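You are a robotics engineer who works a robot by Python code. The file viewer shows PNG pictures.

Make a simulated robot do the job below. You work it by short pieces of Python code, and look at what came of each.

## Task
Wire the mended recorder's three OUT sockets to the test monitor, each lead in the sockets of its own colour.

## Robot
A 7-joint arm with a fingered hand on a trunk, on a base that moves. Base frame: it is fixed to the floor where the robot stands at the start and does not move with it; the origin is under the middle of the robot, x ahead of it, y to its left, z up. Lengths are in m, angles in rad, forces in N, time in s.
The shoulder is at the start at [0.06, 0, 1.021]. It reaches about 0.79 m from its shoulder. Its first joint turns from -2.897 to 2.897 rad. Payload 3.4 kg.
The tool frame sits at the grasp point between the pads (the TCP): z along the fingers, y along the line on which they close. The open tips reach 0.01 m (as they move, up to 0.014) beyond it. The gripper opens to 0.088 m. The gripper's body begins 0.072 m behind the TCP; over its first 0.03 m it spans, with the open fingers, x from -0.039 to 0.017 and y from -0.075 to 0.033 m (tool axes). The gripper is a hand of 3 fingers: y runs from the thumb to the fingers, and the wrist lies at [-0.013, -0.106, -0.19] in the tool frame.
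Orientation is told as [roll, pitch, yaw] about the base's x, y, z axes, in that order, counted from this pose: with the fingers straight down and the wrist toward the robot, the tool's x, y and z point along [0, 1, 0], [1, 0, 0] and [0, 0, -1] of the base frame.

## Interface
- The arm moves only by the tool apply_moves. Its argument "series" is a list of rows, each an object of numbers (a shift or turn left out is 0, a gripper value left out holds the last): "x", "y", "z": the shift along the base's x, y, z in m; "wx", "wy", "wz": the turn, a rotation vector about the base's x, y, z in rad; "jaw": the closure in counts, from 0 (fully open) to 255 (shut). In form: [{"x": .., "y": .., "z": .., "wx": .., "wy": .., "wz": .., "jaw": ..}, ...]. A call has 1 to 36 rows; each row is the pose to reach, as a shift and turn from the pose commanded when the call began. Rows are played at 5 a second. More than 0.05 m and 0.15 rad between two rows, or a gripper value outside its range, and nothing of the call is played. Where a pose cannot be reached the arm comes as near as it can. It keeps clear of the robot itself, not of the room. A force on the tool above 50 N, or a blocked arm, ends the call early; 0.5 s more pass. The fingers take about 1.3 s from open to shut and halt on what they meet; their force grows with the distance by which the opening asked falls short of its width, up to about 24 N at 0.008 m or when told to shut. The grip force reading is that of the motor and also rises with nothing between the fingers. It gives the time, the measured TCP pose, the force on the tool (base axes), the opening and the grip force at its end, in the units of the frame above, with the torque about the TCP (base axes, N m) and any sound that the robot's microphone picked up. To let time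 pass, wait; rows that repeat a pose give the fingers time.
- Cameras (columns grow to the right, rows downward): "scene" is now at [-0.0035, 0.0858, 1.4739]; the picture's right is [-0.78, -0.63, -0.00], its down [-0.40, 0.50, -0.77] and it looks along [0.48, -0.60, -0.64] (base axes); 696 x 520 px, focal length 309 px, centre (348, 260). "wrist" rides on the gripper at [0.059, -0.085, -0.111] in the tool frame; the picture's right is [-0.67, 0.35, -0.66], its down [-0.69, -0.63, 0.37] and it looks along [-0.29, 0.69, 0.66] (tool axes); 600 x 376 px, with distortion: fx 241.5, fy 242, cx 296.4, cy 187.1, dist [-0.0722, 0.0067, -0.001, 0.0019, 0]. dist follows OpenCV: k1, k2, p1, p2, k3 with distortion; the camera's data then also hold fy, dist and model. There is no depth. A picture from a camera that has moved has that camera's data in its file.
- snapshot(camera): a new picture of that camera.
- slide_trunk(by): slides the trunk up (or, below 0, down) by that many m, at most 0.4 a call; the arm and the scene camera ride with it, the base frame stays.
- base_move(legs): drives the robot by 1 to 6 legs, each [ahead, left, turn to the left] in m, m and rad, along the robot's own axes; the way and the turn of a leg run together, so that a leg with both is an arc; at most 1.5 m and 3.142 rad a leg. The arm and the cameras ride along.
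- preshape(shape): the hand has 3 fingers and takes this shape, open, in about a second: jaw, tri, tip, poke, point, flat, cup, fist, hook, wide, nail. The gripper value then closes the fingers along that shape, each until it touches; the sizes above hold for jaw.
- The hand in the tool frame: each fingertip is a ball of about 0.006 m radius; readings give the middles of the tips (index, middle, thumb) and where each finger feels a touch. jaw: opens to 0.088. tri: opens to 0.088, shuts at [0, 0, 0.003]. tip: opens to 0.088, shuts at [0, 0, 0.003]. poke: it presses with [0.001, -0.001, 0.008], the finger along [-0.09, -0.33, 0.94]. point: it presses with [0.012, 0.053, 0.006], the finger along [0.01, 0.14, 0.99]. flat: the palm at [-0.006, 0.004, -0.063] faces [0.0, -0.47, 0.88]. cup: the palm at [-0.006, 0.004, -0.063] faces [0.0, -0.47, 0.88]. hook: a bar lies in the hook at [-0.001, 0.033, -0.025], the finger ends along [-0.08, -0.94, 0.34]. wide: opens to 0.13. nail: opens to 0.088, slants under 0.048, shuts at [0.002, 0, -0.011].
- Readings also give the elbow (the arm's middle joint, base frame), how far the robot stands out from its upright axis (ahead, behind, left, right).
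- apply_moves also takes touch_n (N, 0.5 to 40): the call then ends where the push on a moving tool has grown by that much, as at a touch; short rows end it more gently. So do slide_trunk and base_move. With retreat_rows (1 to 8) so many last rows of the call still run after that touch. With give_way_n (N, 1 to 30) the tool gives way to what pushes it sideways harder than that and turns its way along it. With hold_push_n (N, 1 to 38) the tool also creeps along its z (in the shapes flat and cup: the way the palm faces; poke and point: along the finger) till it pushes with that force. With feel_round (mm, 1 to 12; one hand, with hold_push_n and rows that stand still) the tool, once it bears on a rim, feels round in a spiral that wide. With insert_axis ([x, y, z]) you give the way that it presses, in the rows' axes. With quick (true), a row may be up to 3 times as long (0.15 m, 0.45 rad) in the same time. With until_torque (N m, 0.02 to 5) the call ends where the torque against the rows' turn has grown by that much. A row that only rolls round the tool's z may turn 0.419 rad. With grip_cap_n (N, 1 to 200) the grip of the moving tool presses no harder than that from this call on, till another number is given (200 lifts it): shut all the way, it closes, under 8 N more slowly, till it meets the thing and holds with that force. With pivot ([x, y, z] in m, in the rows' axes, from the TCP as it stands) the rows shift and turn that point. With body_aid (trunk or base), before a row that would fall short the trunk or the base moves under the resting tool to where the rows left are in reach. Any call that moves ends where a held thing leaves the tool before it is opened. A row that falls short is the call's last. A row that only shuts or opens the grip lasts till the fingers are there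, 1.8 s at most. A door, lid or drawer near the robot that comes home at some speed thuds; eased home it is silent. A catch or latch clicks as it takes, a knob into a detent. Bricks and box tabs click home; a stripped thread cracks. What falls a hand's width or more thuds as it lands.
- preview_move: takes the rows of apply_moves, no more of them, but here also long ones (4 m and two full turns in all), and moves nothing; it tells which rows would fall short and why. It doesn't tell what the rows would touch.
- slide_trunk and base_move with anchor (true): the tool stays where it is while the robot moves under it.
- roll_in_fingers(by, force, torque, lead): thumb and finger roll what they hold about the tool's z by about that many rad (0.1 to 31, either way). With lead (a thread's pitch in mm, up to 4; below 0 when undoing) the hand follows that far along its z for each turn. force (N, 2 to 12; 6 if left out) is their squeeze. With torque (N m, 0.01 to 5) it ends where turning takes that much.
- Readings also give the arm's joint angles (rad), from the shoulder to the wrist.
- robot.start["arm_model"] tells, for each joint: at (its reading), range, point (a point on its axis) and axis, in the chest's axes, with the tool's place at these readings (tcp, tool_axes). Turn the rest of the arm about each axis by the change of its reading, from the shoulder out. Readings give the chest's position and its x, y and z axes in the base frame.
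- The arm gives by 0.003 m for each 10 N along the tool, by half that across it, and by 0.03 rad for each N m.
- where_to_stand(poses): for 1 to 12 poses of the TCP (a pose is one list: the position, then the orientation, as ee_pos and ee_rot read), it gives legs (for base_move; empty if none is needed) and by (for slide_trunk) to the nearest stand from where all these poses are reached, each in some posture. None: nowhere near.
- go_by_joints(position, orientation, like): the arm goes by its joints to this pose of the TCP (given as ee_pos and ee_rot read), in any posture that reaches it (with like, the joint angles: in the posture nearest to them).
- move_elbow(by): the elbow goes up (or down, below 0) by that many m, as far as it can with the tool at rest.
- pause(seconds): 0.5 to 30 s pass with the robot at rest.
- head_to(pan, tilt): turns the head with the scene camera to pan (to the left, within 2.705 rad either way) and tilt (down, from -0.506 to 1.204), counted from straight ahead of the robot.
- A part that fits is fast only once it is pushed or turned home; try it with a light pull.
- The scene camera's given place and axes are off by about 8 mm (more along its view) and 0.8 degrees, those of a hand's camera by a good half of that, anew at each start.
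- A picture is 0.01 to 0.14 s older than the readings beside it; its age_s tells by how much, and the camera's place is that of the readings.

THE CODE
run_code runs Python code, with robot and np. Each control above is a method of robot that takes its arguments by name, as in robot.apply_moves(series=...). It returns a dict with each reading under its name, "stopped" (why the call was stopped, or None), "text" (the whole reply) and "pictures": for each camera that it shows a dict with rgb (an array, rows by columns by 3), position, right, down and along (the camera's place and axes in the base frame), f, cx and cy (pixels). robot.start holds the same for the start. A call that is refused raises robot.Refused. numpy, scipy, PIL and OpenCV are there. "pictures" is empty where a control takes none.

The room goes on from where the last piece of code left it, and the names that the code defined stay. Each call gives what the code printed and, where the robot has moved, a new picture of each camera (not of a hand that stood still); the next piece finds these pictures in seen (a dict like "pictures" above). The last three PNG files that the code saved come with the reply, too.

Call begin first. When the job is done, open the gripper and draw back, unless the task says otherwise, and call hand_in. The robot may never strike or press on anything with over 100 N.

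Request:
begin()

```text
The code runs in /workdir/runs/start0.
t: 0.0
ee_pos: [0.0399, -0.255, 1.0861]
ee_rot: [0.0, -0.002, 0.001]
force: [0.4, -0.7, -0.7]
ft_torque: [0.0, 0.0, -0.01]
width: 0.0873
finger_force: 0.1
shape: jaw
fingertips: [[0.0054, 0.0487, 0.0018], [-0.0087, 0.0502, 0.003], [-0.0007, -0.0503, 0.0007]]
joint angles: [0.944, -0.337, -0.866, 1.895, 0.377, 1.602, -1.777]
elbow: [0.0027, 0.0381, 1.2727]
trunk travel left (down, up): [-0.494, 0.096]
robot x, y, heading: [-0.0005, 0.0002, 0.0]
stands out: [0.27, 0.269, 0.274, 0.309]
chest position: [-0.0007, 0.0003, 1.0205]
chest axes: [[1.0, 0.0, 0.0011], [0.0, 1.0, -0.0003], [-0.0011, 0.0003, 1.0]]
head pan, tilt: [-0.894, 0.7]
at 0 s; pictures: scene, wrist
```

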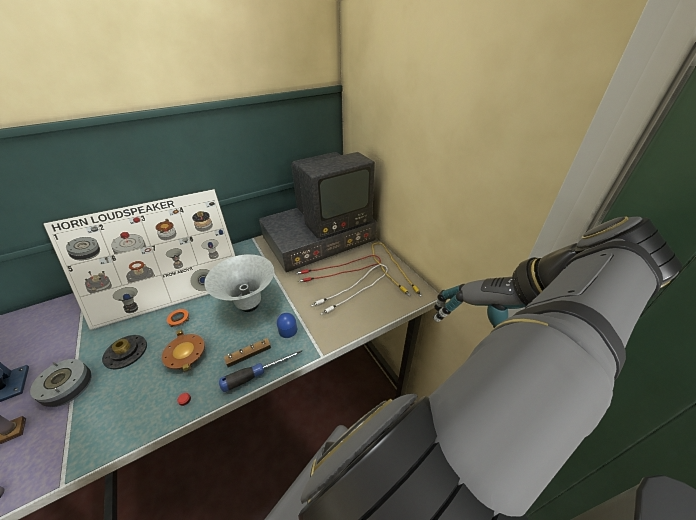

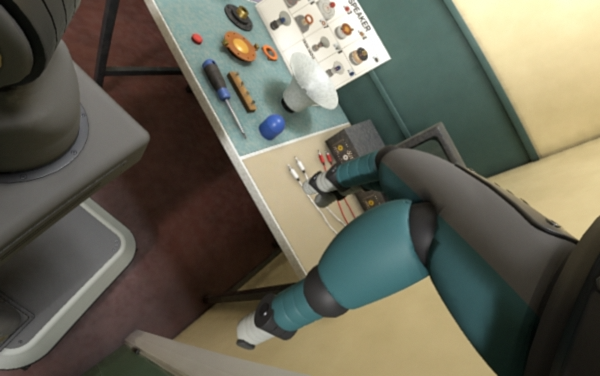

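```python
import numpy as np, cv2, json
from PIL import Image
s=robot.start
for k,v in s.items():
    if k!='pictures': print(k, v)
for c,p in s['pictures'].items():
    print(c,{k:v for k,v in p.items() if k!='rgb'})
im=s['pictures']['scene']['rgb']
Image.fromarray(im[130:370,230:470]).resize((1200,1200),Image.LANCZOS).save('a.png')
```

```text
stopped None
text t: 0.0
ee_pos: [0.0399, -0.255, 1.0861]
ee_rot: [0.0, -0.002, 0.001]
force: [0.4, -0.7, -0.7]
ft_torque: [0.0, 0.0, -0.01]
width: 0.0873
finger_force: 0.1
shape: jaw
fingertips: [[0.0054, 0.0487, 0.0018], [-0.0087, 0.0502, 0.003], [-0.0007, -0.0503, 0.0007]]
joint angles: [0.944, -0.337, -0.866, 1.895, 0.377, 1.602, -1.777]
elbow: [0.0027, 0.0381, 1.2727]
trunk travel left (down, up): [-0.494, 0.096]
robot x, y, heading: [-0.0005, 0.0002, 0.0]
stands out: [0.27, 0.269, 0.274, 0.309]
chest position: [-0.0007, 0.0003, 1.0205]
chest axes: [[1.0, 0.0, 0.0011], [0.0, 1.0, -0.0003], [-0.0011, 0.0003, 1.0]]
head pan, tilt: [-0.894, 0.7]
t 0.0
ee_pos [0.0399, -0.255, 1.0861]
ee_rot [0.0, -0.002, 0.001]
force [0.4, -0.7, -0.7]
ft_torque [0.0, 0.0, -0.01]
width 0.0873
finger_force 0.1
shape jaw
fingertips [[0.0054, 0.0487, 0.0018], [-0.0087, 0.0502, 0.003], [-0.0007, -0.0503, 0.0007]]
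joint angles [0.944, -0.337, -0.866, 1.895, 0.377, 1.602, -1.777]
elbow [0.0027, 0.0381, 1.2727]
trunk travel left (down, up) [-0.494, 0.096]
robot x, y, heading [-0.0005, 0.0002, 0.0]
stands out [0.27, 0.269, 0.274, 0.309]
chest position [-0.0007, 0.0003, 1.0205]
chest axes [[1.0, 0.0, 0.0011], [0.0, 1.0, -0.0003], [-0.0011, 0.0003, 1.0]]
head pan, tilt [-0.894, 0.7]
arm_model {'at': [0.94335, -0.33702, -0.86621, 1.89525, 0.37751, 1.60256, -1.77709], 'range': [[-2.86234, 2.86234], [-1.46608, 2.05949], [-2.56563, 2.56563], [0.03491, 2.56563], [-2.86234, 2.86234], [-2.00713, 2.00713], [-3.00197, 3.00197]], 'point': [[0.061, -0.0002, -0.1532], [0.0612, -0.0003, 0.0003], [0.0461, 0.0206, 0.074], [0.0021, 0.0371, 0.2534], [-0.0252, -0.0618, 0.2767], [-0.0637, -0.2684, 0.256], [-0.0217, -0.2684, 0.2]], 'axis': [[-0.0011, 0.0003, -1.0], [0.8096, 0.587, -0.0008], [-0.193, 0.2674, 0.944], [0.9467, -0.2019, 0.2508], [-0.1827, -0.9783, -0.0979], [0.7824, -0.205, 0.5881], [0.6009, 0.0002, -0.7993]], 'slides': [False, False, False, False, False, False, False], 'tcp': [0.0419, -0.2557, 0.0661], 'tool_axes': [[0.0001, 1.0, 0.0003], [1.0, -0.0001, -0.0011], [-0.0011, 0.0003, -1.0]]}
scene {'position': array([-0.0035,  0.0858,  1.4739]), 'right': array([-7.799e-01, -6.259e-01, -7.000e-04]), 'down': array([-0.4021,  0.5018, -0.7659]), 'along': array([ 0.4798, -0.597 , -0.643 ]), 'f': 308.9, 'cx': 348.0, 'cy': 260.0, 'age_s': 0.126}
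wrist {'position': array([-0.0445, -0.1972,  1.1975]), 'right': array([ 0.347 , -0.6693,  0.6569]), 'down': array([-0.6285, -0.6859, -0.3668]), 'along': array([ 0.6961, -0.2856, -0.6587]), 'f': 241.5, 'cx': 296.4, 'cy': 187.1, 'fy': 242.0, 'dist': array([-0.0722,  0.0067, -0.001 ,  0.0019,  0.    ]), 'model': 'radial', 'age_s': 0.118}
at 0 s; pictures: a.png
```

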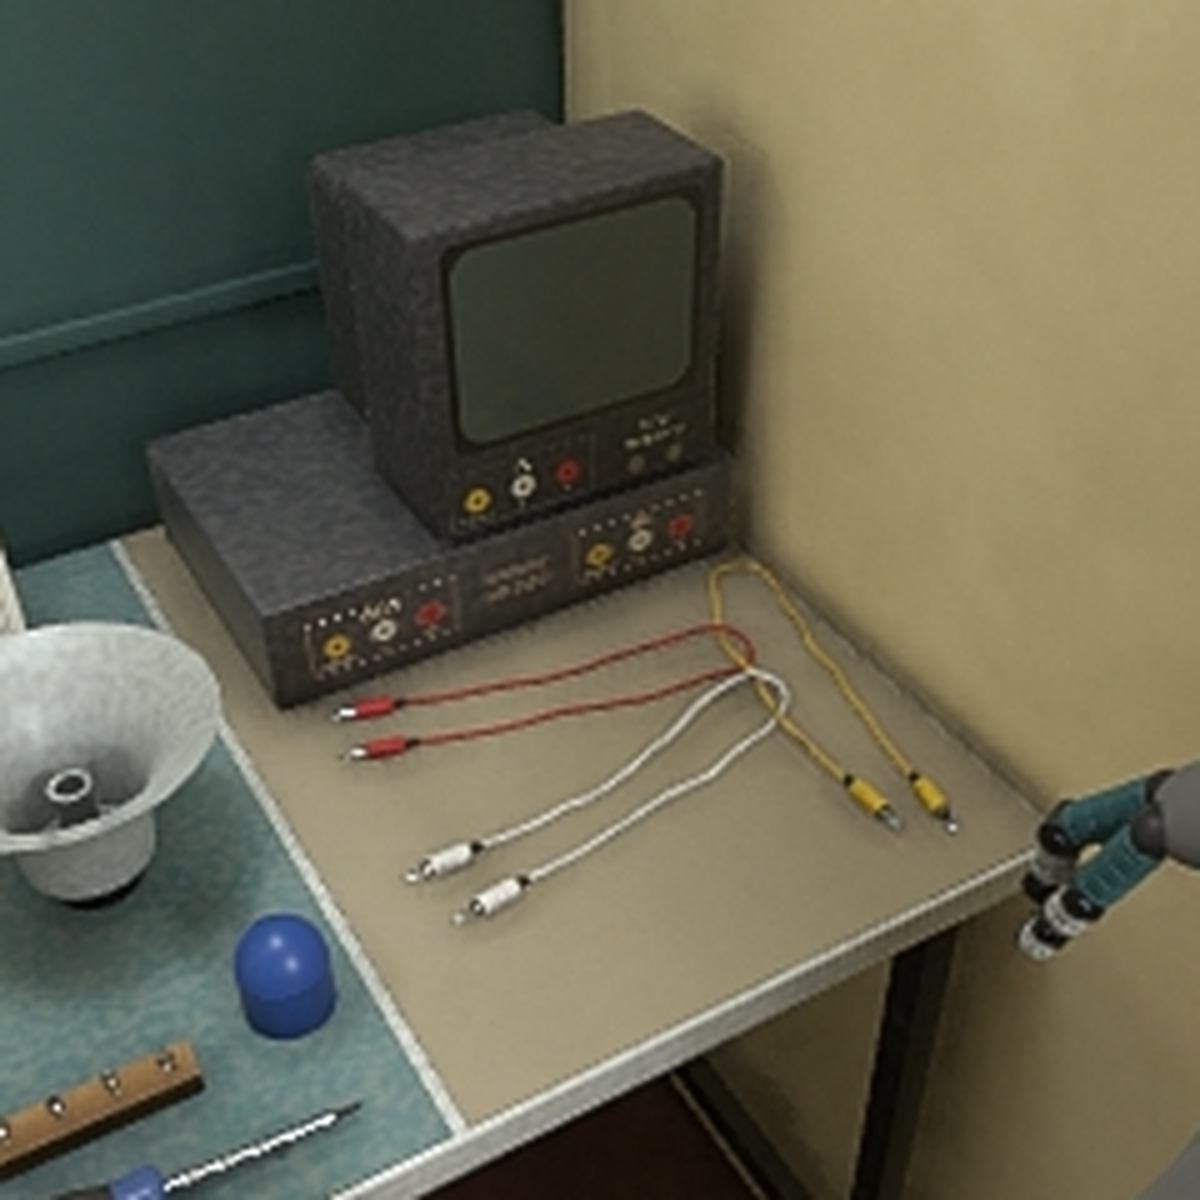

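```python
from scipy.spatial.transform import Rotation as Rot
def ray(p,u,v):
    if 'dist' in p and p.get('dist') is not None:
        K=np.array([[p['f'],0,p['cx']],[0,p['fy'],p['cy']],[0,0,1]])
        x,y=cv2.undistortPointsIter(np.array([[[u,v]]],float),K,np.array(p['dist']),None,None,(3,50,1e-9))[0,0]
    else:
        x=(u-p['cx'])/p['f'];y=(v-p['cy'])/p['f']
    d=x*np.array(p['right'])+y*np.array(p['down'])+np.array(p['along'])
    return np.array(p['position']),d/np.linalg.norm(d)
def proj(p,X):
    X=np.atleast_2d(X)-p['position']
    c=np.stack([X@p['right'],X@p['down'],X@p['along']],1)
    x=c[:,0]/c[:,2];y=c[:,1]/c[:,2]
    if p.get('dist') is not None:
        k1,k2,p1,p2,k3=p['dist'];r2=x*x+y*y;k=1+k1*r2+k2*r2**2+k3*r2**3
        x,y=x*k+2*p1*x*y+p2*(r2+2*x*x), y*k+p1*(r2+2*y*y)+2*p2*x*y
    return np.stack([p['f']*x+p['cx'],p.get('fy',p['f'])*y+p['cy']],1).squeeze()
def onz(p,u,v,z):
    o,d=ray(p,u,v);return o+d*(z-o[2])/d[2]
def tri(obs):
    A=np.zeros((3,3));b=np.zeros(3);rs=[ray(*o) for o in obs]
    for o,d in rs:
        M=np.eye(3)-np.outer(d,d);A+=M;b+=M@o
    X=np.linalg.solve(A,b)
    return X,[round(float(np.linalg.norm(np.cross(X-o,d))),4) for o,d in rs]
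def crop(p,x0,y0,x1,y1,k,name):
    im=p['rgb'] if isinstance(p,dict) else p
    Image.fromarray(im[y0:y1,x0:x1]).resize((int((x1-x0)*k),int((y1-y0)*k)),Image.BICUBIC).save(name)
np.set_printoptions(precision=4,suppress=True)
S0=s['pictures']['scene'];W0=s['pictures']['wrist']
print(tri([(S0,183,398),(W0,197,39)]))
print(tri([(S0,323,355),(W0,241,157)]))
print(tri([(S0,301,351),(W0,245,137)]))
for n,(u,v) in dict(corner=(438,301),farR=(378,240),recL=(286,271),mat=(323,355),matfar=(253,238)).items():
    print(n,onz(S0,u,v,0.75))
r=robot.head_to(pan=-1.7,tilt=0.8);Image.fromarray(robot.snapshot(camera='scene')['pictures']['scene']['rgb']).save('a.png')
r=robot.head_to(pan=0.3,tilt=0.8);Image.fromarray(robot.snapshot(camera='scene')['pictures']['scene']['rgb']).save('b.png')
r=robot.head_to(pan=-0.9,tilt=0.8)
print(r['text'])
```

```text
(array([0.4977, 0.0571, 0.7895]), [0.0031, 0.0031])
(array([ 0.3238, -0.2204,  0.7904]), [0.0014, 0.0014])
(array([ 0.3766, -0.1951,  0.7902]), [0.0026, 0.0026])
corner [ 0.1901 -0.6069  0.75  ]
farR [ 0.5211 -0.7562  0.75  ]
recL [ 0.6684 -0.4041  0.75  ]
mat [ 0.342  -0.2372  0.75  ]
matfar [ 0.9174 -0.456   0.75  ]
t: 5.7
ee_pos: [0.04, -0.2549, 1.0859]
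ee_rot: [0.0, -0.002, 0.001]
force: [1.2, 0.5, 0.6]
ft_torque: [-0.02, 0.0, 0.01]
width: 0.0873
finger_force: 0.1
shape: jaw
fingertips: [[0.0054, 0.0487, 0.0018], [-0.0087, 0.0502, 0.003], [-0.0007, -0.0503, 0.0007]]
joint angles: [0.944, -0.339, -0.866, 1.897, 0.379, 1.602, -1.777]
elbow: [-0.001, 0.0403, 1.2761]
trunk travel left (down, up): [-0.494, 0.096]
robot x, y, heading: [-0.0005, 0.0002, 0.0]
stands out: [0.27, 0.269, 0.274, 0.309]
chest position: [-0.0007, 0.0003, 1.0205]
chest axes: [[1.0, 0.0, 0.0011], [0.0, 1.0, -0.0003], [-0.0011, 0.0003, 1.0]]
head pan, tilt: [-0.901, 0.799]
at 6 s; pictures: scene, wrist, a.png, b.png
```

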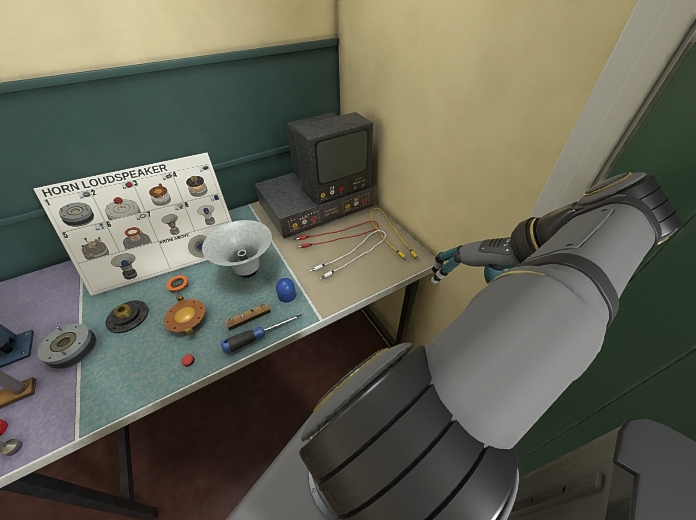

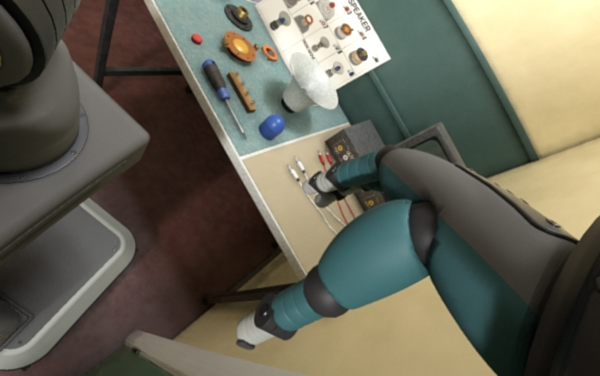

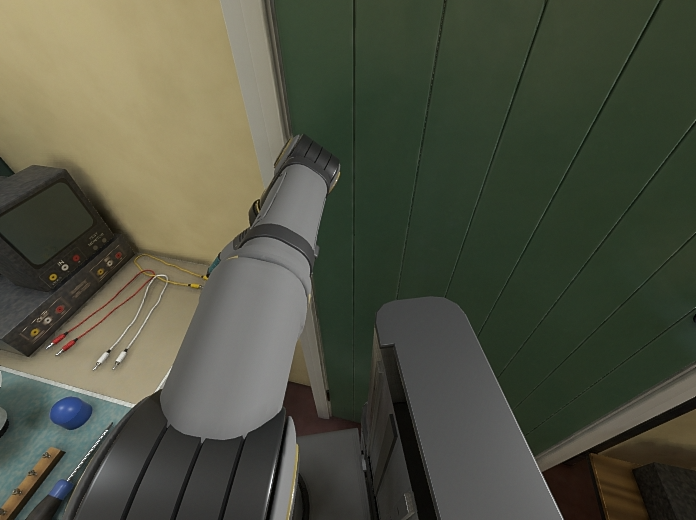

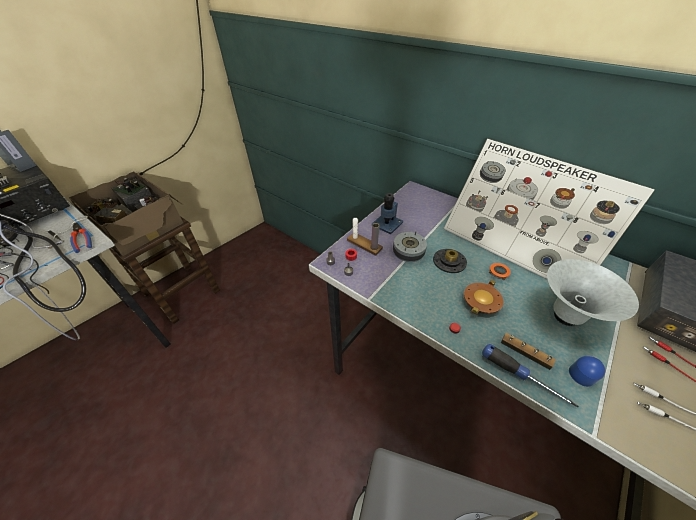

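```python
ZT=0.785
def z5(x,y): return (230+x/5-0.5,130+y/5-0.5)
pts=dict(corner=(1045,850),edge1=(330,1197),matfront=(468,1130),farR=(740,545),recL=(283,710),recLback=(165,528),
 red1tip=(335,716),red1back=(400,704),red2tip=(343,757),red2back=(415,742),wh1tip=(405,880),wh1back=(478,848),wh2tip=(453,920),wh2back=(526,880),ye1tip=(900,828),ye1back=(848,778),ye2tip=(955,832),ye2back=(913,775),blue=(288,1005),horn=(85,865))
for n,q in pts.items(): print(n,onz(S0,*z5(*q),ZT+0.004))
for q in [(60,490),(323,355),(438,301)]: print(onz(S0,*q,ZT))
```

```text
corner [ 0.1812 -0.5761  0.789 ]
edge1 [ 0.3496 -0.1496  0.789 ]
matfront [ 0.3222 -0.2189  0.789 ]
farR [ 0.4997 -0.7175  0.789 ]
recL [ 0.6301 -0.3762  0.789 ]
recLback [ 0.8547 -0.4614  0.789 ]
red1tip [ 0.5991 -0.3936  0.789 ]
red1back [ 0.574  -0.4288  0.789 ]
red2tip [ 0.5669 -0.3696  0.789 ]
red2back [ 0.5407 -0.4085  0.789 ]
wh1tip [ 0.4635 -0.3194  0.789 ]
wh1back [ 0.447  -0.3651  0.789 ]
wh2tip [ 0.4209 -0.3147  0.789 ]
wh2back [ 0.4081 -0.3638  0.789 ]
ye1tip [ 0.258  -0.5376  0.789 ]
ye1back [ 0.3054 -0.5548  0.789 ]
ye2tip [ 0.2304 -0.5555  0.789 ]
ye2back [ 0.2749 -0.5827  0.789 ]
blue [ 0.4503 -0.215   0.789 ]
horn [ 0.6197 -0.2093  0.789 ]
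[0.5121 0.2904 0.785 ]
[ 0.3253 -0.2216  0.785 ]
[ 0.1807 -0.5734  0.785 ]
at 6 s; pictures: none, as the robot has not moved
```

```python
r=robot.base_move(legs=[[0,0,-0.366]])
print(r['text'])
robot.head_to(pan=-1.3,tilt=1.0);P1=robot.snapshot(camera='scene')['pictures']['scene'];Image.fromarray(P1['rgb']).save('a.png')
r=robot.head_to(pan=-0.5,tilt=0.8)
```

```text
t: 7.1
ee_pos: [-0.0549, -0.2509, 1.0855]
ee_rot: [0.001, -0.003, -0.37]
force: [0.2, 0.1, 0.3]
ft_torque: [-0.01, -0.02, 0.01]
width: 0.0874
finger_force: 0.1
shape: jaw
fingertips: [[0.0054, 0.0487, 0.0018], [-0.0087, 0.0502, 0.003], [-0.0007, -0.0503, 0.0007]]
joint angles: [0.944, -0.339, -0.867, 1.897, 0.379, 1.602, -1.778]
elbow: [0.0124, 0.0358, 1.2736]
trunk travel left (down, up): [-0.494, 0.096]
robot x, y, heading: [0.0021, -0.0002, -0.367]
stands out: [0.275, 0.261, 0.277, 0.309]
chest position: [-0.0004, 0.0007, 1.0205]
chest axes: [[0.9325, -0.3613, 0.0011], [0.3613, 0.9325, -0.0003], [-0.0009, 0.0007, 1.0]]
head pan, tilt: [-0.901, 0.799]
at 10 s; pictures: scene, wrist, a.png
```

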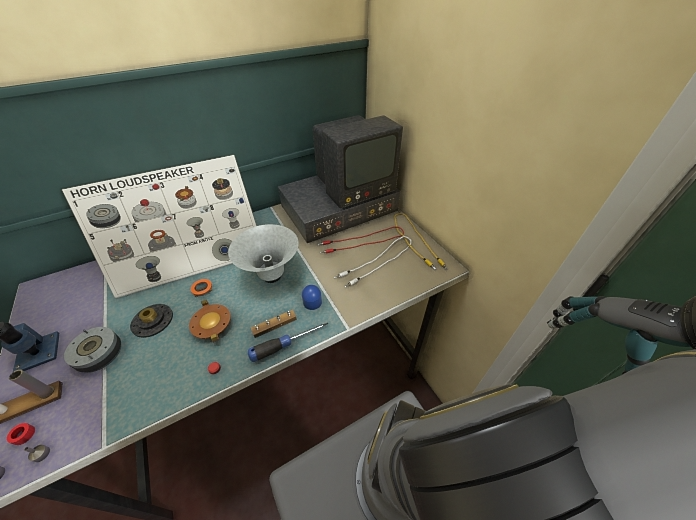

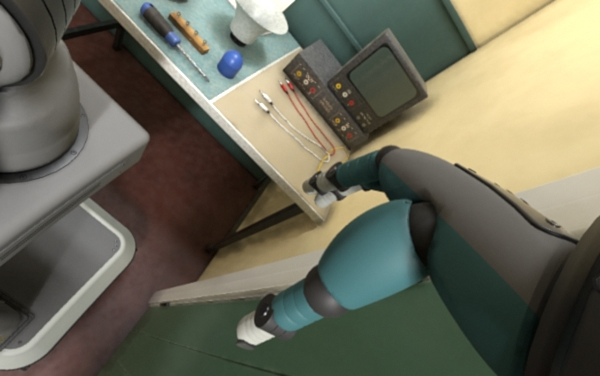

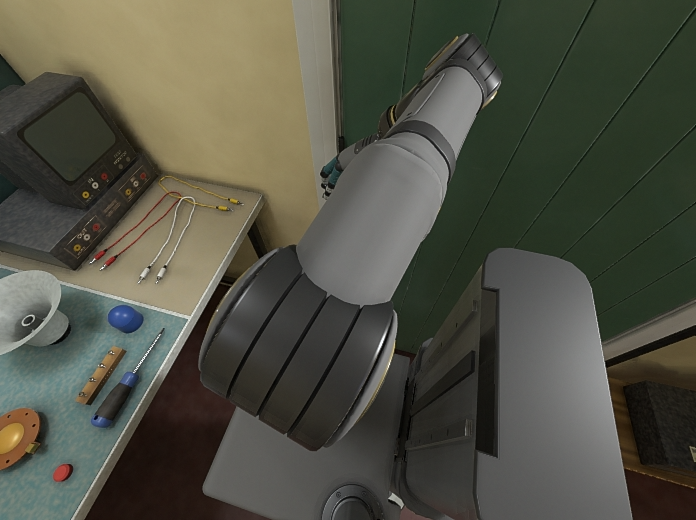

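```python
TH=-0.366
RT=Rot.from_euler('z',TH).as_matrix()   # table frame -> base
def T2B(p): return RT@np.array(p,float)
def B2T(p): return (RT.T@np.array(p,float).T).T
R0=np.array([[0,1,0],[1,0,0],[0,0,-1]],float).T
def rpy2R(rpy): return Rot.from_euler('xyz',rpy).as_matrix()@R0
def R2rpy(R): return Rot.from_matrix(R@R0.T).as_euler('xyz')
S=seen['scene'];W=seen['wrist']
for q in [(440,402),(415,373),(382,335)]: print('floor',B2T(onz(S,*q,0)))
for q in [(197,281),(260,183),(152,305)]: print('floorW',B2T(onz(W,*q,0)))
for q in [(468,272),(347,330),(105,447),(404,213),(308,243),(272,208)]: print('table',B2T(onz(S,*q,ZT)))
print(B2T(tri([(S,468,272),(W,325,219)])[0]))
print(B2T(tri([(S,347,330),(W,211,100)])[0]))
print('mon top',B2T(tri([(S,403,124),(W,427,94)])[0]),B2T(tri([(S,338,142),(W,389,28)])[0]))
print(S['position'],B2T(S['position']))
print(rpy2R(r['ee_rot']), r['ee_pos']+rpy2R(r['ee_rot'])@np.array([0.059,-0.085,-0.111]),W['position'])
```

```text
floor [ 0.2679 -0.5026  0.    ]
floor [ 0.4326 -0.4865  0.    ]
floor [ 0.6858 -0.4606  0.    ]
floorW [ 0.2823 -0.5007  0.    ]
floorW [ 0.9928 -0.474   0.    ]
floorW [ 0.1008 -0.4003  0.    ]
table [ 0.3803 -0.49    0.785 ]
table [ 0.3812 -0.0823  0.785 ]
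table [0.3805 0.4516 0.785 ]
table [ 0.7046 -0.4939  0.785 ]
table [ 0.7252 -0.1267  0.785 ]
table [ 0.9633 -0.0874  0.785 ]
[ 0.3837 -0.4962  0.7801]
[ 0.3836 -0.0843  0.7853]
mon top [ 0.741  -0.467   1.0932] [ 0.7203 -0.2456  1.1025]
[0.0563 0.1027 1.4648] [0.0158 0.116  1.4648]
[[ 0.3616  0.9323  0.0022]
 [ 0.9323 -0.3616  0.0002]
 [ 0.001   0.002  -1.    ]] [-0.1131 -0.1653  1.1964] [-0.1119 -0.1668  1.1957]
at 10 s; pictures: none, as the robot has not moved
```

```python
X,e=tri([(S,411,392),(W,150,137)]);print(B2T(X),e)
def Rtool(head,tilt=0,roll=0):
    """tool rotation (base frame). head: heading of the plug tip (tool +x side) in table frame, deg; tilt: fingers lean toward the tip; roll about the plug axis"""
    Rb=np.array([[1,0,0],[0,-1,0],[0,0,-1]],float).T
    return RT@Rot.from_euler('z',head,degrees=True).as_matrix()@Rot.from_euler('x',roll,degrees=True).as_matrix()@Rot.from_euler('y',-tilt,degrees=True).as_matrix()@Rb
print(B2T(Rtool(0,30).T))
def pose(pT,R): return list(map(float,T2B(pT)))+list(map(float,R2rpy(R)))
poses=[pose([0.70,-0.33,0.88],Rtool(0,30)),pose([0.70,-0.16,0.815],Rtool(0,30)),pose([0.68,-0.17,0.79],Rtool(75,30)),pose([0.5,-0.17,0.79],Rtool(95,30)),pose([0.45,-0.42,0.79],Rtool(0,0))]
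print(robot.where_to_stand(poses=poses))
```

```text
[ 0.161  -0.1021  0.8622] [0.0001, 0.0001]
[[ 0.866  0.     0.5  ]
 [ 0.    -1.     0.   ]
 [ 0.5   -0.    -0.866]]
{'stopped': None, 'text': 'legs: [[0.15, 0.0, 0.0]]\nby: 0.0', 'legs': [[0.15, 0.0, 0.0]], 'by': 0.0, 'pictures': {}}
at 10 s; pictures: scene, wrist
```

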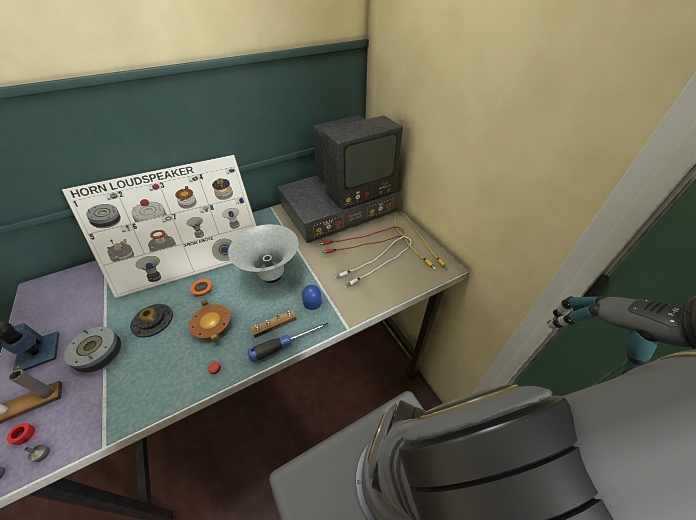

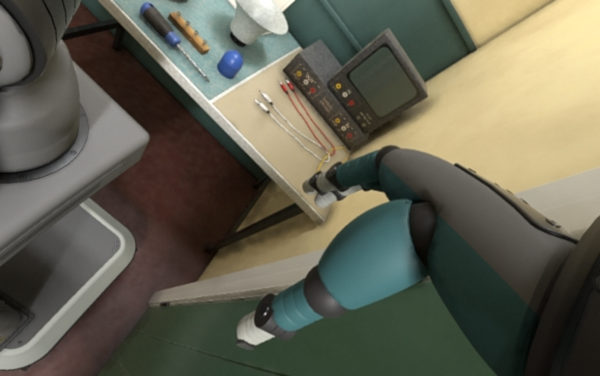

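```python
LAST=[r]
def upd(r):
    if r is not None and 'ee_pos' in r: LAST[0]=r
    return r
def cur():
    r=LAST[0];return np.array(r['ee_pos']),rpy2R(r['ee_rot'])
def brief(r):
    p=B2T(r['ee_pos']);R=RT.T@rpy2R(r['ee_rot'])
    head=np.degrees(np.arctan2(R[0,1],-R[1,1]))
    print('t',r['t'],'pT',p.round(4),'x',R[:,0].round(3),'z',R[:,2].round(3),'F_T',B2T(r['force']).round(1),'w',r['width'],'ff',r['finger_force'],'stop',r['stopped'])
    known=('t:','ee_pos','ee_rot','force:','ft_torque','width','finger_force','shape','fingertips','joint angles','elbow','trunk travel','robot x','stands out','chest','head pan')
    for l in r['text'].split('\n'):
        if not l.startswith(known): print('   |',l)
def rows_to(pT,R=None,jaw=None,step=0.025,astep=0.1,n=None):
    p0,Ra=cur()
    dp=(T2B(pT)-p0) if pT is not None else np.zeros(3)
    w=Rot.from_matrix(R@Ra.T).as_rotvec() if R is not None else np.zeros(3)
    if n is None: n=int(max(1,np.ceil(np.linalg.norm(dp)/step),np.ceil(np.linalg.norm(w)/astep)))
    rows=[]
    for i in range(1,n+1):
        f=i/n;d=dict(zip(['x','y','z','wx','wy','wz'],map(float,list(dp*f)+list(w*f))))
        if jaw is not None: d['jaw']=jaw
        rows.append(d)
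    return rows
def mv(pT=None,R=None,jaw=None,step=0.025,astep=0.1,quiet=False,**kw):
    rows=rows_to(pT,R,jaw,step,astep)
    if len(rows)>36: rows=rows_to(pT,R,jaw,n=36)
    r=upd(robot.apply_moves(series=rows,**kw))
    if not quiet or r['stopped']: brief(r)
    return r
def pv(pT=None,R=None):
    print(robot.preview_move(series=rows_to(pT,R,step=0.04,astep=0.14))['text'])
upd(robot.pause(seconds=0.5))
pv([0.33,-0.22,1.08],Rtool(90,0))
print(B2T(cur()[1].T))
```

```text
every row is in reach
fingertips at the last pose, as now bent (base frame): [[0.278, -0.338, 1.079], [0.274, -0.352, 1.078], [0.183, -0.307, 1.08]]
[[ 0.004  1.     0.001]
 [ 1.    -0.004  0.002]
 [ 0.002  0.001 -1.   ]]
at 10 s; pictures: scene, wrist
```

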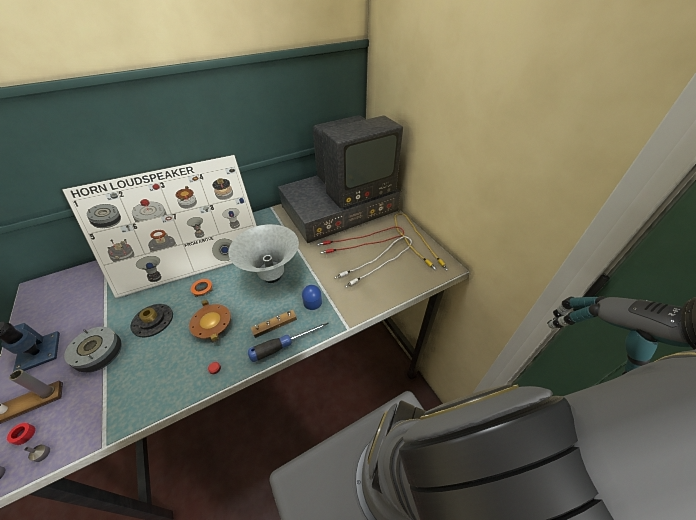

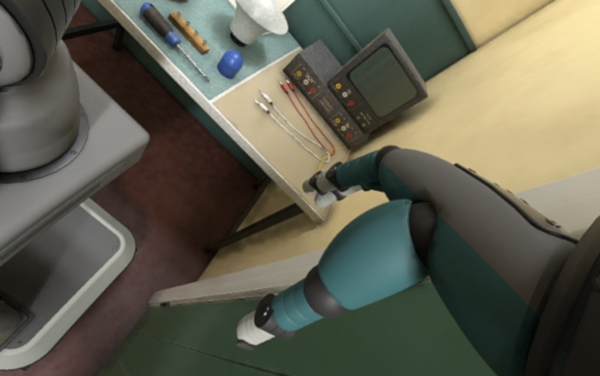

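```python
r=mv([0.33,-0.2,1.06],Rtool(90,0),step=0.03)
print(r['joint angles'],B2T(r['elbow']))
r=upd(robot.base_move(legs=[[0.14,-0.05,0]]));print(r['text'])
```

```text
t 13.7 pT [ 0.3323 -0.2022  1.0608] x [0.004 1.    0.001] z [ 0.002  0.001 -1.   ] F_T [ 0.4  0.4 -0.7] w 0.0874 ff 0.1 stop None
   | joints allow a turn about the tool's z of: [3.142, -1.745]
[0.703, -0.286, -0.171, 2.059, 0.527, 0.99, -1.087] [0.0228 0.0222 1.2811]
t: 15.2
ee_pos: [0.3501, -0.4038, 1.0616]
ee_rot: [0.001, -0.002, -0.37]
force: [-0.5, 0.0, -0.6]
ft_torque: [0.0, 0.03, -0.01]
width: 0.0874
finger_force: 0.0
shape: jaw
fingertips: [[0.0054, 0.0487, 0.0018], [-0.0087, 0.0502, 0.003], [-0.0007, -0.0503, 0.0007]]
joint angles: [0.703, -0.29, -0.169, 2.059, 0.525, 0.991, -1.086]
elbow: [0.1427, -0.086, 1.2789]
trunk travel left (down, up): [-0.494, 0.096]
robot x, y, heading: [0.1128, -0.1022, -0.369]
stands out: [0.396, 0.272, 0.257, 0.28]
chest position: [0.1121, -0.0968, 1.0198]
chest axes: [[0.9326, -0.361, 0.0013], [0.361, 0.9326, -0.0005], [-0.001, 0.0009, 1.0]]
head pan, tilt: [-0.501, 0.799]
at 15 s; pictures: scene, wrist
```

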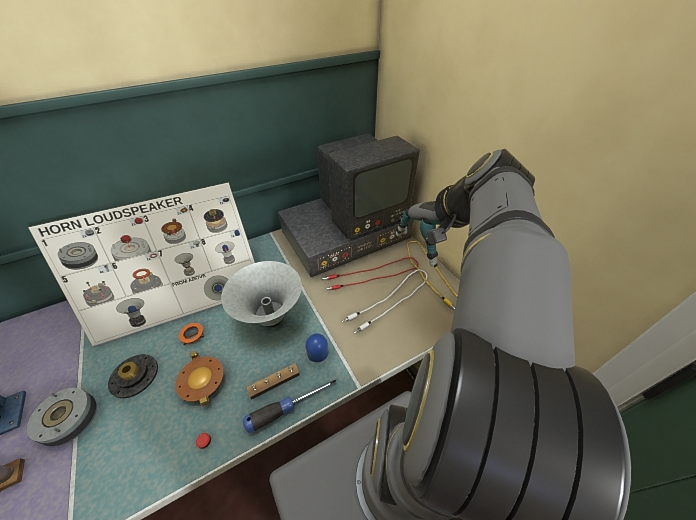

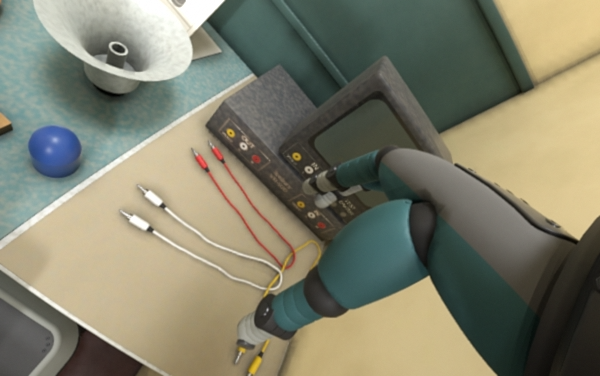

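```python
PICS={}
def snap(name,cam='wrist',save=None,k=2):
    rr=robot.snapshot(camera=cam)
    p=dict(rr['pictures'][cam])
    if 'ee_pos' in rr: upd(rr)
    p['tp'],p['tR']=cur()
    p['cam']=cam
    PICS[name]=p
    if save: Image.fromarray(p['rgb']).resize((p['rgb'].shape[1]*k,p['rgb'].shape[0]*k),Image.BICUBIC).save(save)
    return p
snap('w0')
mv([0.55,-0.23,0.90],Rtool(90,0));upd(robot.pause(seconds=0.5));snap('w1',save='a.png')
mv([0.62,-0.23,0.85],Rtool(90,0));upd(robot.pause(seconds=0.5));snap('w2',save='b.png')
print(robot.snapshot(camera='wrist').keys())
```

```text
t 17.2 pT [ 0.5514 -0.2303  0.8975] x [ 0.001  1.    -0.   ] z [ 0.001 -0.    -1.   ] F_T [ 0.5 -0.8  0.1] w 0.0874 ff 0.0 stop None
   | joints allow a turn about the tool's z of: [0.175, -3.142]
t 19.1 pT [ 0.6196 -0.2307  0.8503] x [-0.005  1.     0.   ] z [-0.001 -0.    -1.   ] F_T [-0.1 -0.1  0.2] w 0.0874 ff 0.0 stop None
   | joints allow a turn about the tool's z of: [3.491, -2.618]
dict_keys(['stopped', 'text', 'taken', 'pictures'])
at 20 s; pictures: scene, wrist, a.png, b.png
```

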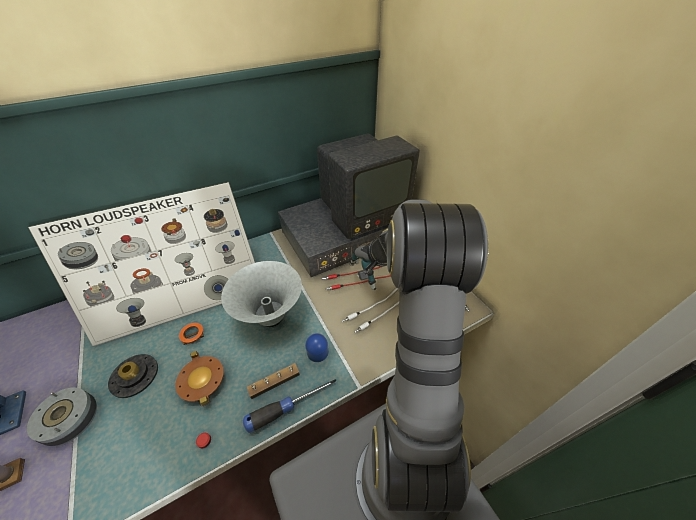

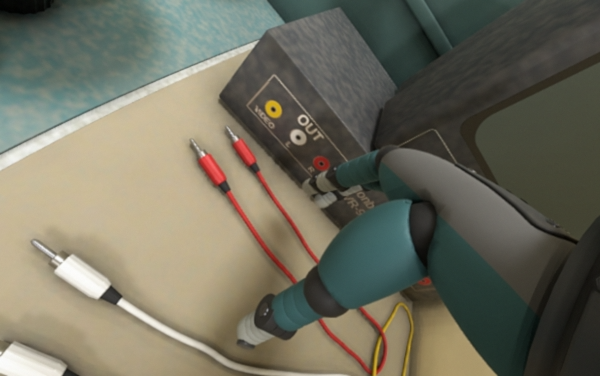

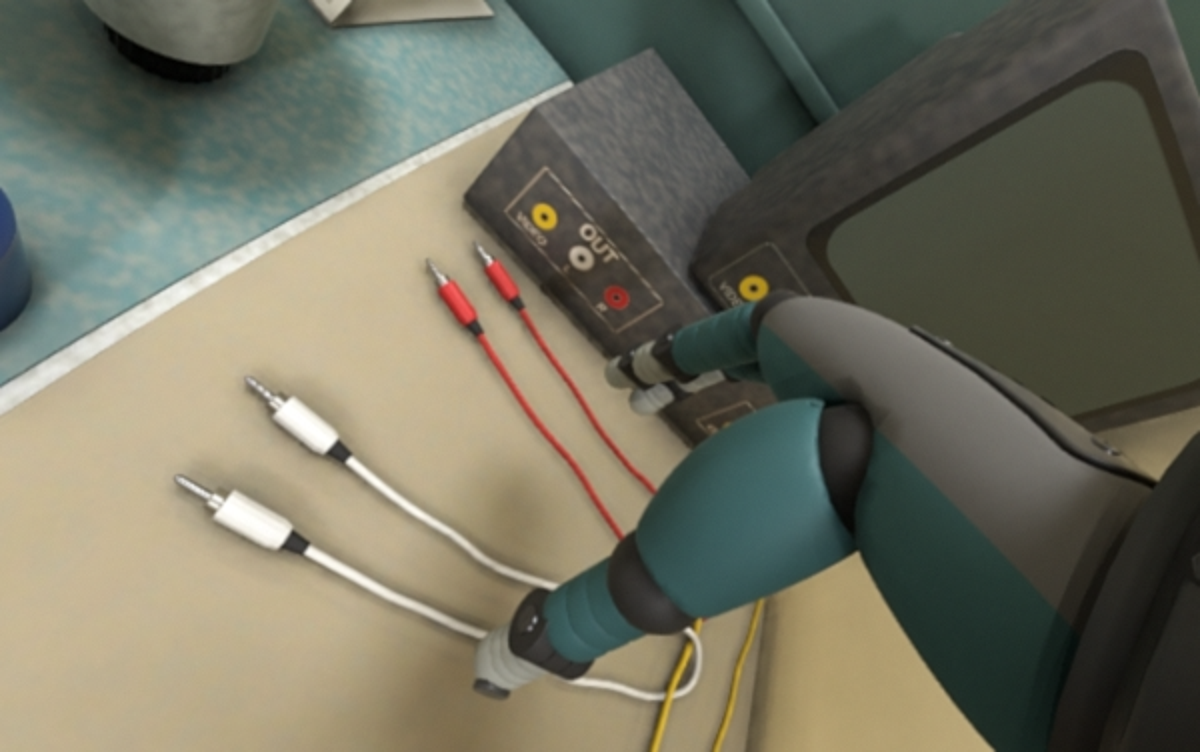

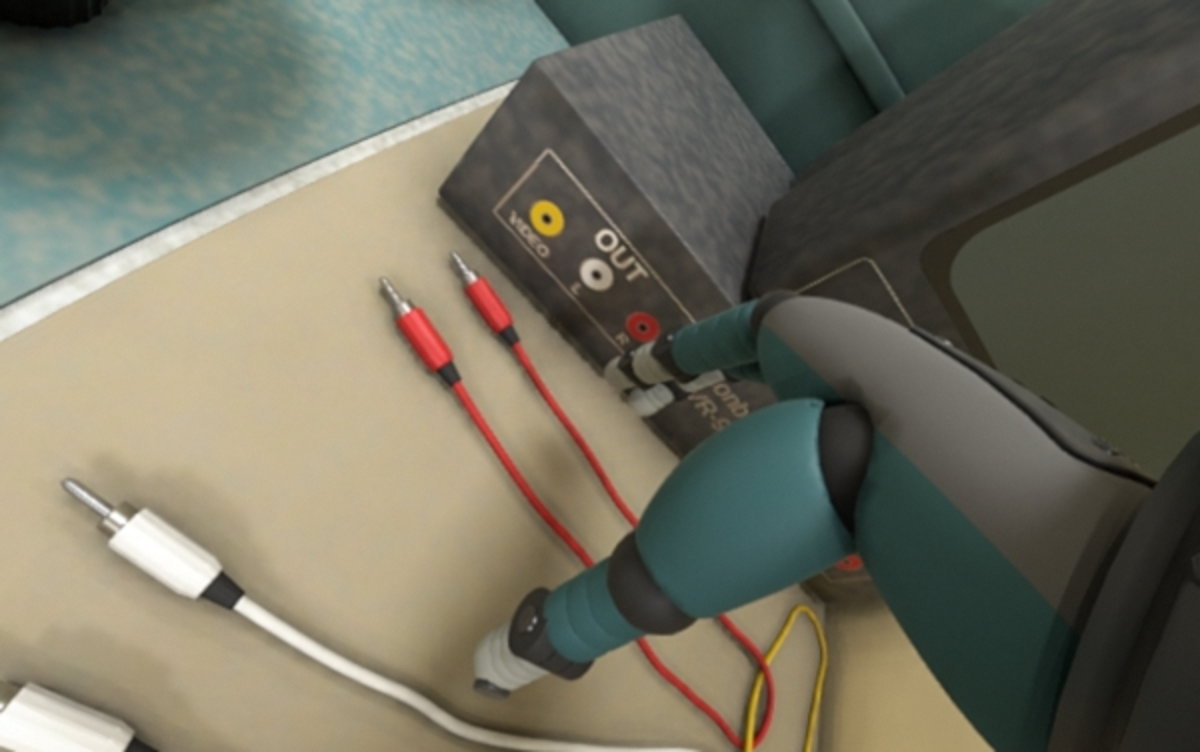

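```python
def h(x,y,k=2): return ((x+0.5)/k-0.5,(y+0.5)/k-0.5)
for n,a,b in [('Y',(544,216),(547,218)),('W',(581,258),(596,274)),('R',(616,297),(642,327)),('rectop',(534,108),(533,62)),('recbot',(463,200),(440,193)),('w1tip',(245,379),(63,482)),('w1boot',(349,459),(238,602)),('r2tip',(428,260),(382,278)),('r2boot',(479,335),(454,382))]:
    X,e=tri([(PICS['w1'],*h(*a)),(PICS['w2'],*h(*b))]);print(n,B2T(X),e)
S=seen['scene']
mv([0.58,-0.25,0.90],Rtool(90,0))
pv([0.62,-0.25,0.88],Rtool(45,20))
```

```text
Y [ 0.3279 -0.1727  1.1066] [0.0003, 0.0003]
W [ 0.7505 -0.2077  0.8102] [0.0005, 0.0005]
R [ 0.7332 -0.2408  0.8219] [0.0003, 0.0003]
rectop [ 0.7099 -0.1282  0.8792] [0.0001, 0.0001]
recbot [ 0.7255 -0.126   0.7906] [0.0014, 0.0014]
w1tip [ 0.5487 -0.131   0.7881] [0.0007, 0.0007]
w1boot [ 0.5501 -0.1843  0.7885] [0.0004, 0.0004]
r2tip [ 0.665  -0.1416  0.791 ] [0.0008, 0.0008]
r2boot [ 0.6604 -0.1923  0.7795] [0.0006, 0.0006]
t 20.6 pT [ 0.5795 -0.2493  0.8991] x [0.003 1.    0.003] z [-0.002  0.003 -1.   ] F_T [ 0.1 -0.3  0.8] w 0.0874 ff 0.1 stop None
   | joints allow a turn about the tool's z of: [0.349, -2.793]
every row is in reach
fingertips at the last pose, as now bent (base frame): [[0.515, -0.498, 0.882], [0.504, -0.504, 0.876], [0.47, -0.41, 0.881]]
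at 21 s; pictures: scene, wrist
```

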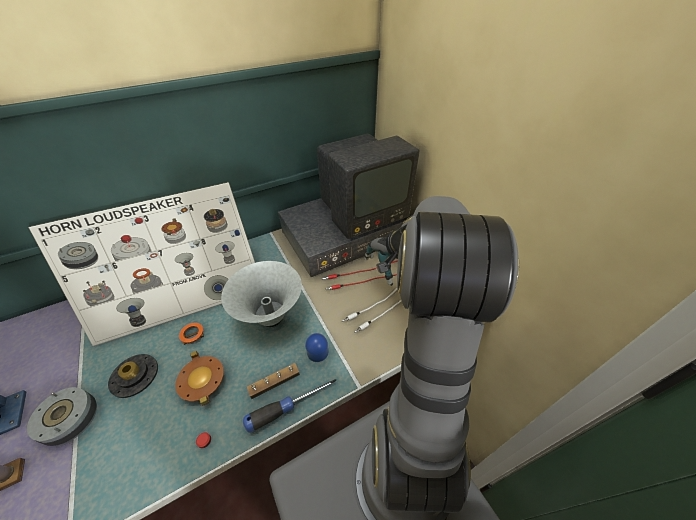

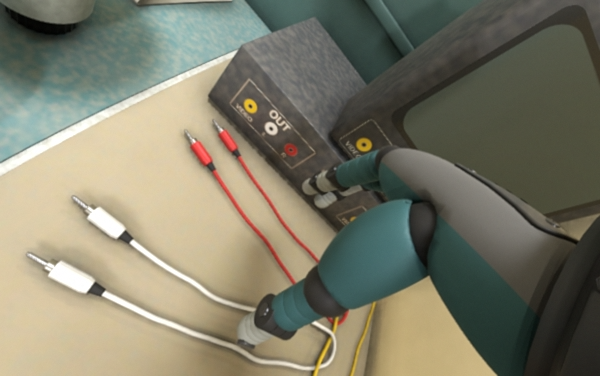

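```python
snap('w3')
r=mv([0.61,-0.36,0.88],Rtool(70,0));upd(robot.pause(seconds=0.5));snap('w4',save='a.png');print(r['joint angles'],B2T(r['elbow']))
r=mv([0.62,-0.30,0.88],Rtool(35,20));upd(robot.pause(seconds=0.5));snap('w5',save='b.png');print(r['joint angles'],B2T(r['elbow']))
r=mv([0.63,-0.30,0.88],Rtool(0,30));upd(robot.pause(seconds=0.5));snap('w6',save='c.png');print(r['joint angles'],B2T(r['elbow']))
```

```text
t 22.8 pT [ 0.6103 -0.3598  0.8824] x [ 0.34   0.94  -0.003] z [ 0.001 -0.004 -1.   ] F_T [ 0.   0.4 -0.6] w 0.0874 ff 0.1 stop None
   | joints allow a turn about the tool's z of: [2.443, -1.571]
[0.543, 0.496, -0.243, 1.747, 0.899, 0.436, -1.121] [ 0.326  -0.1375  1.2327]
t 25.3 pT [ 0.6195 -0.2994  0.8797] x [0.769 0.54  0.343] z [ 0.283  0.194 -0.939] F_T [0.9 0.  0. ] w 0.0874 ff 0.0 stop None
   | joints allow a turn about the tool's z of: [0.0, 0.0]
[0.415, 0.353, -0.208, 2.028, 1.194, 0.113, -0.661] [ 0.3069 -0.1062  1.2535]
t 27.6 pT [ 0.6296 -0.3006  0.8794] x [ 0.867 -0.007  0.498] z [ 0.498  0.01  -0.867] F_T [-0.7 -0.3  0.3] w 0.0874 ff 0.1 stop None
   | joints allow a turn about the tool's z of: [5.061, 0.0]
[0.173, 0.379, -0.269, 2.058, 1.642, -0.311, -0.401] [ 0.325  -0.0832  1.251 ]
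at 28 s; pictures: scene, wrist, a.png, b.png, c.png
```

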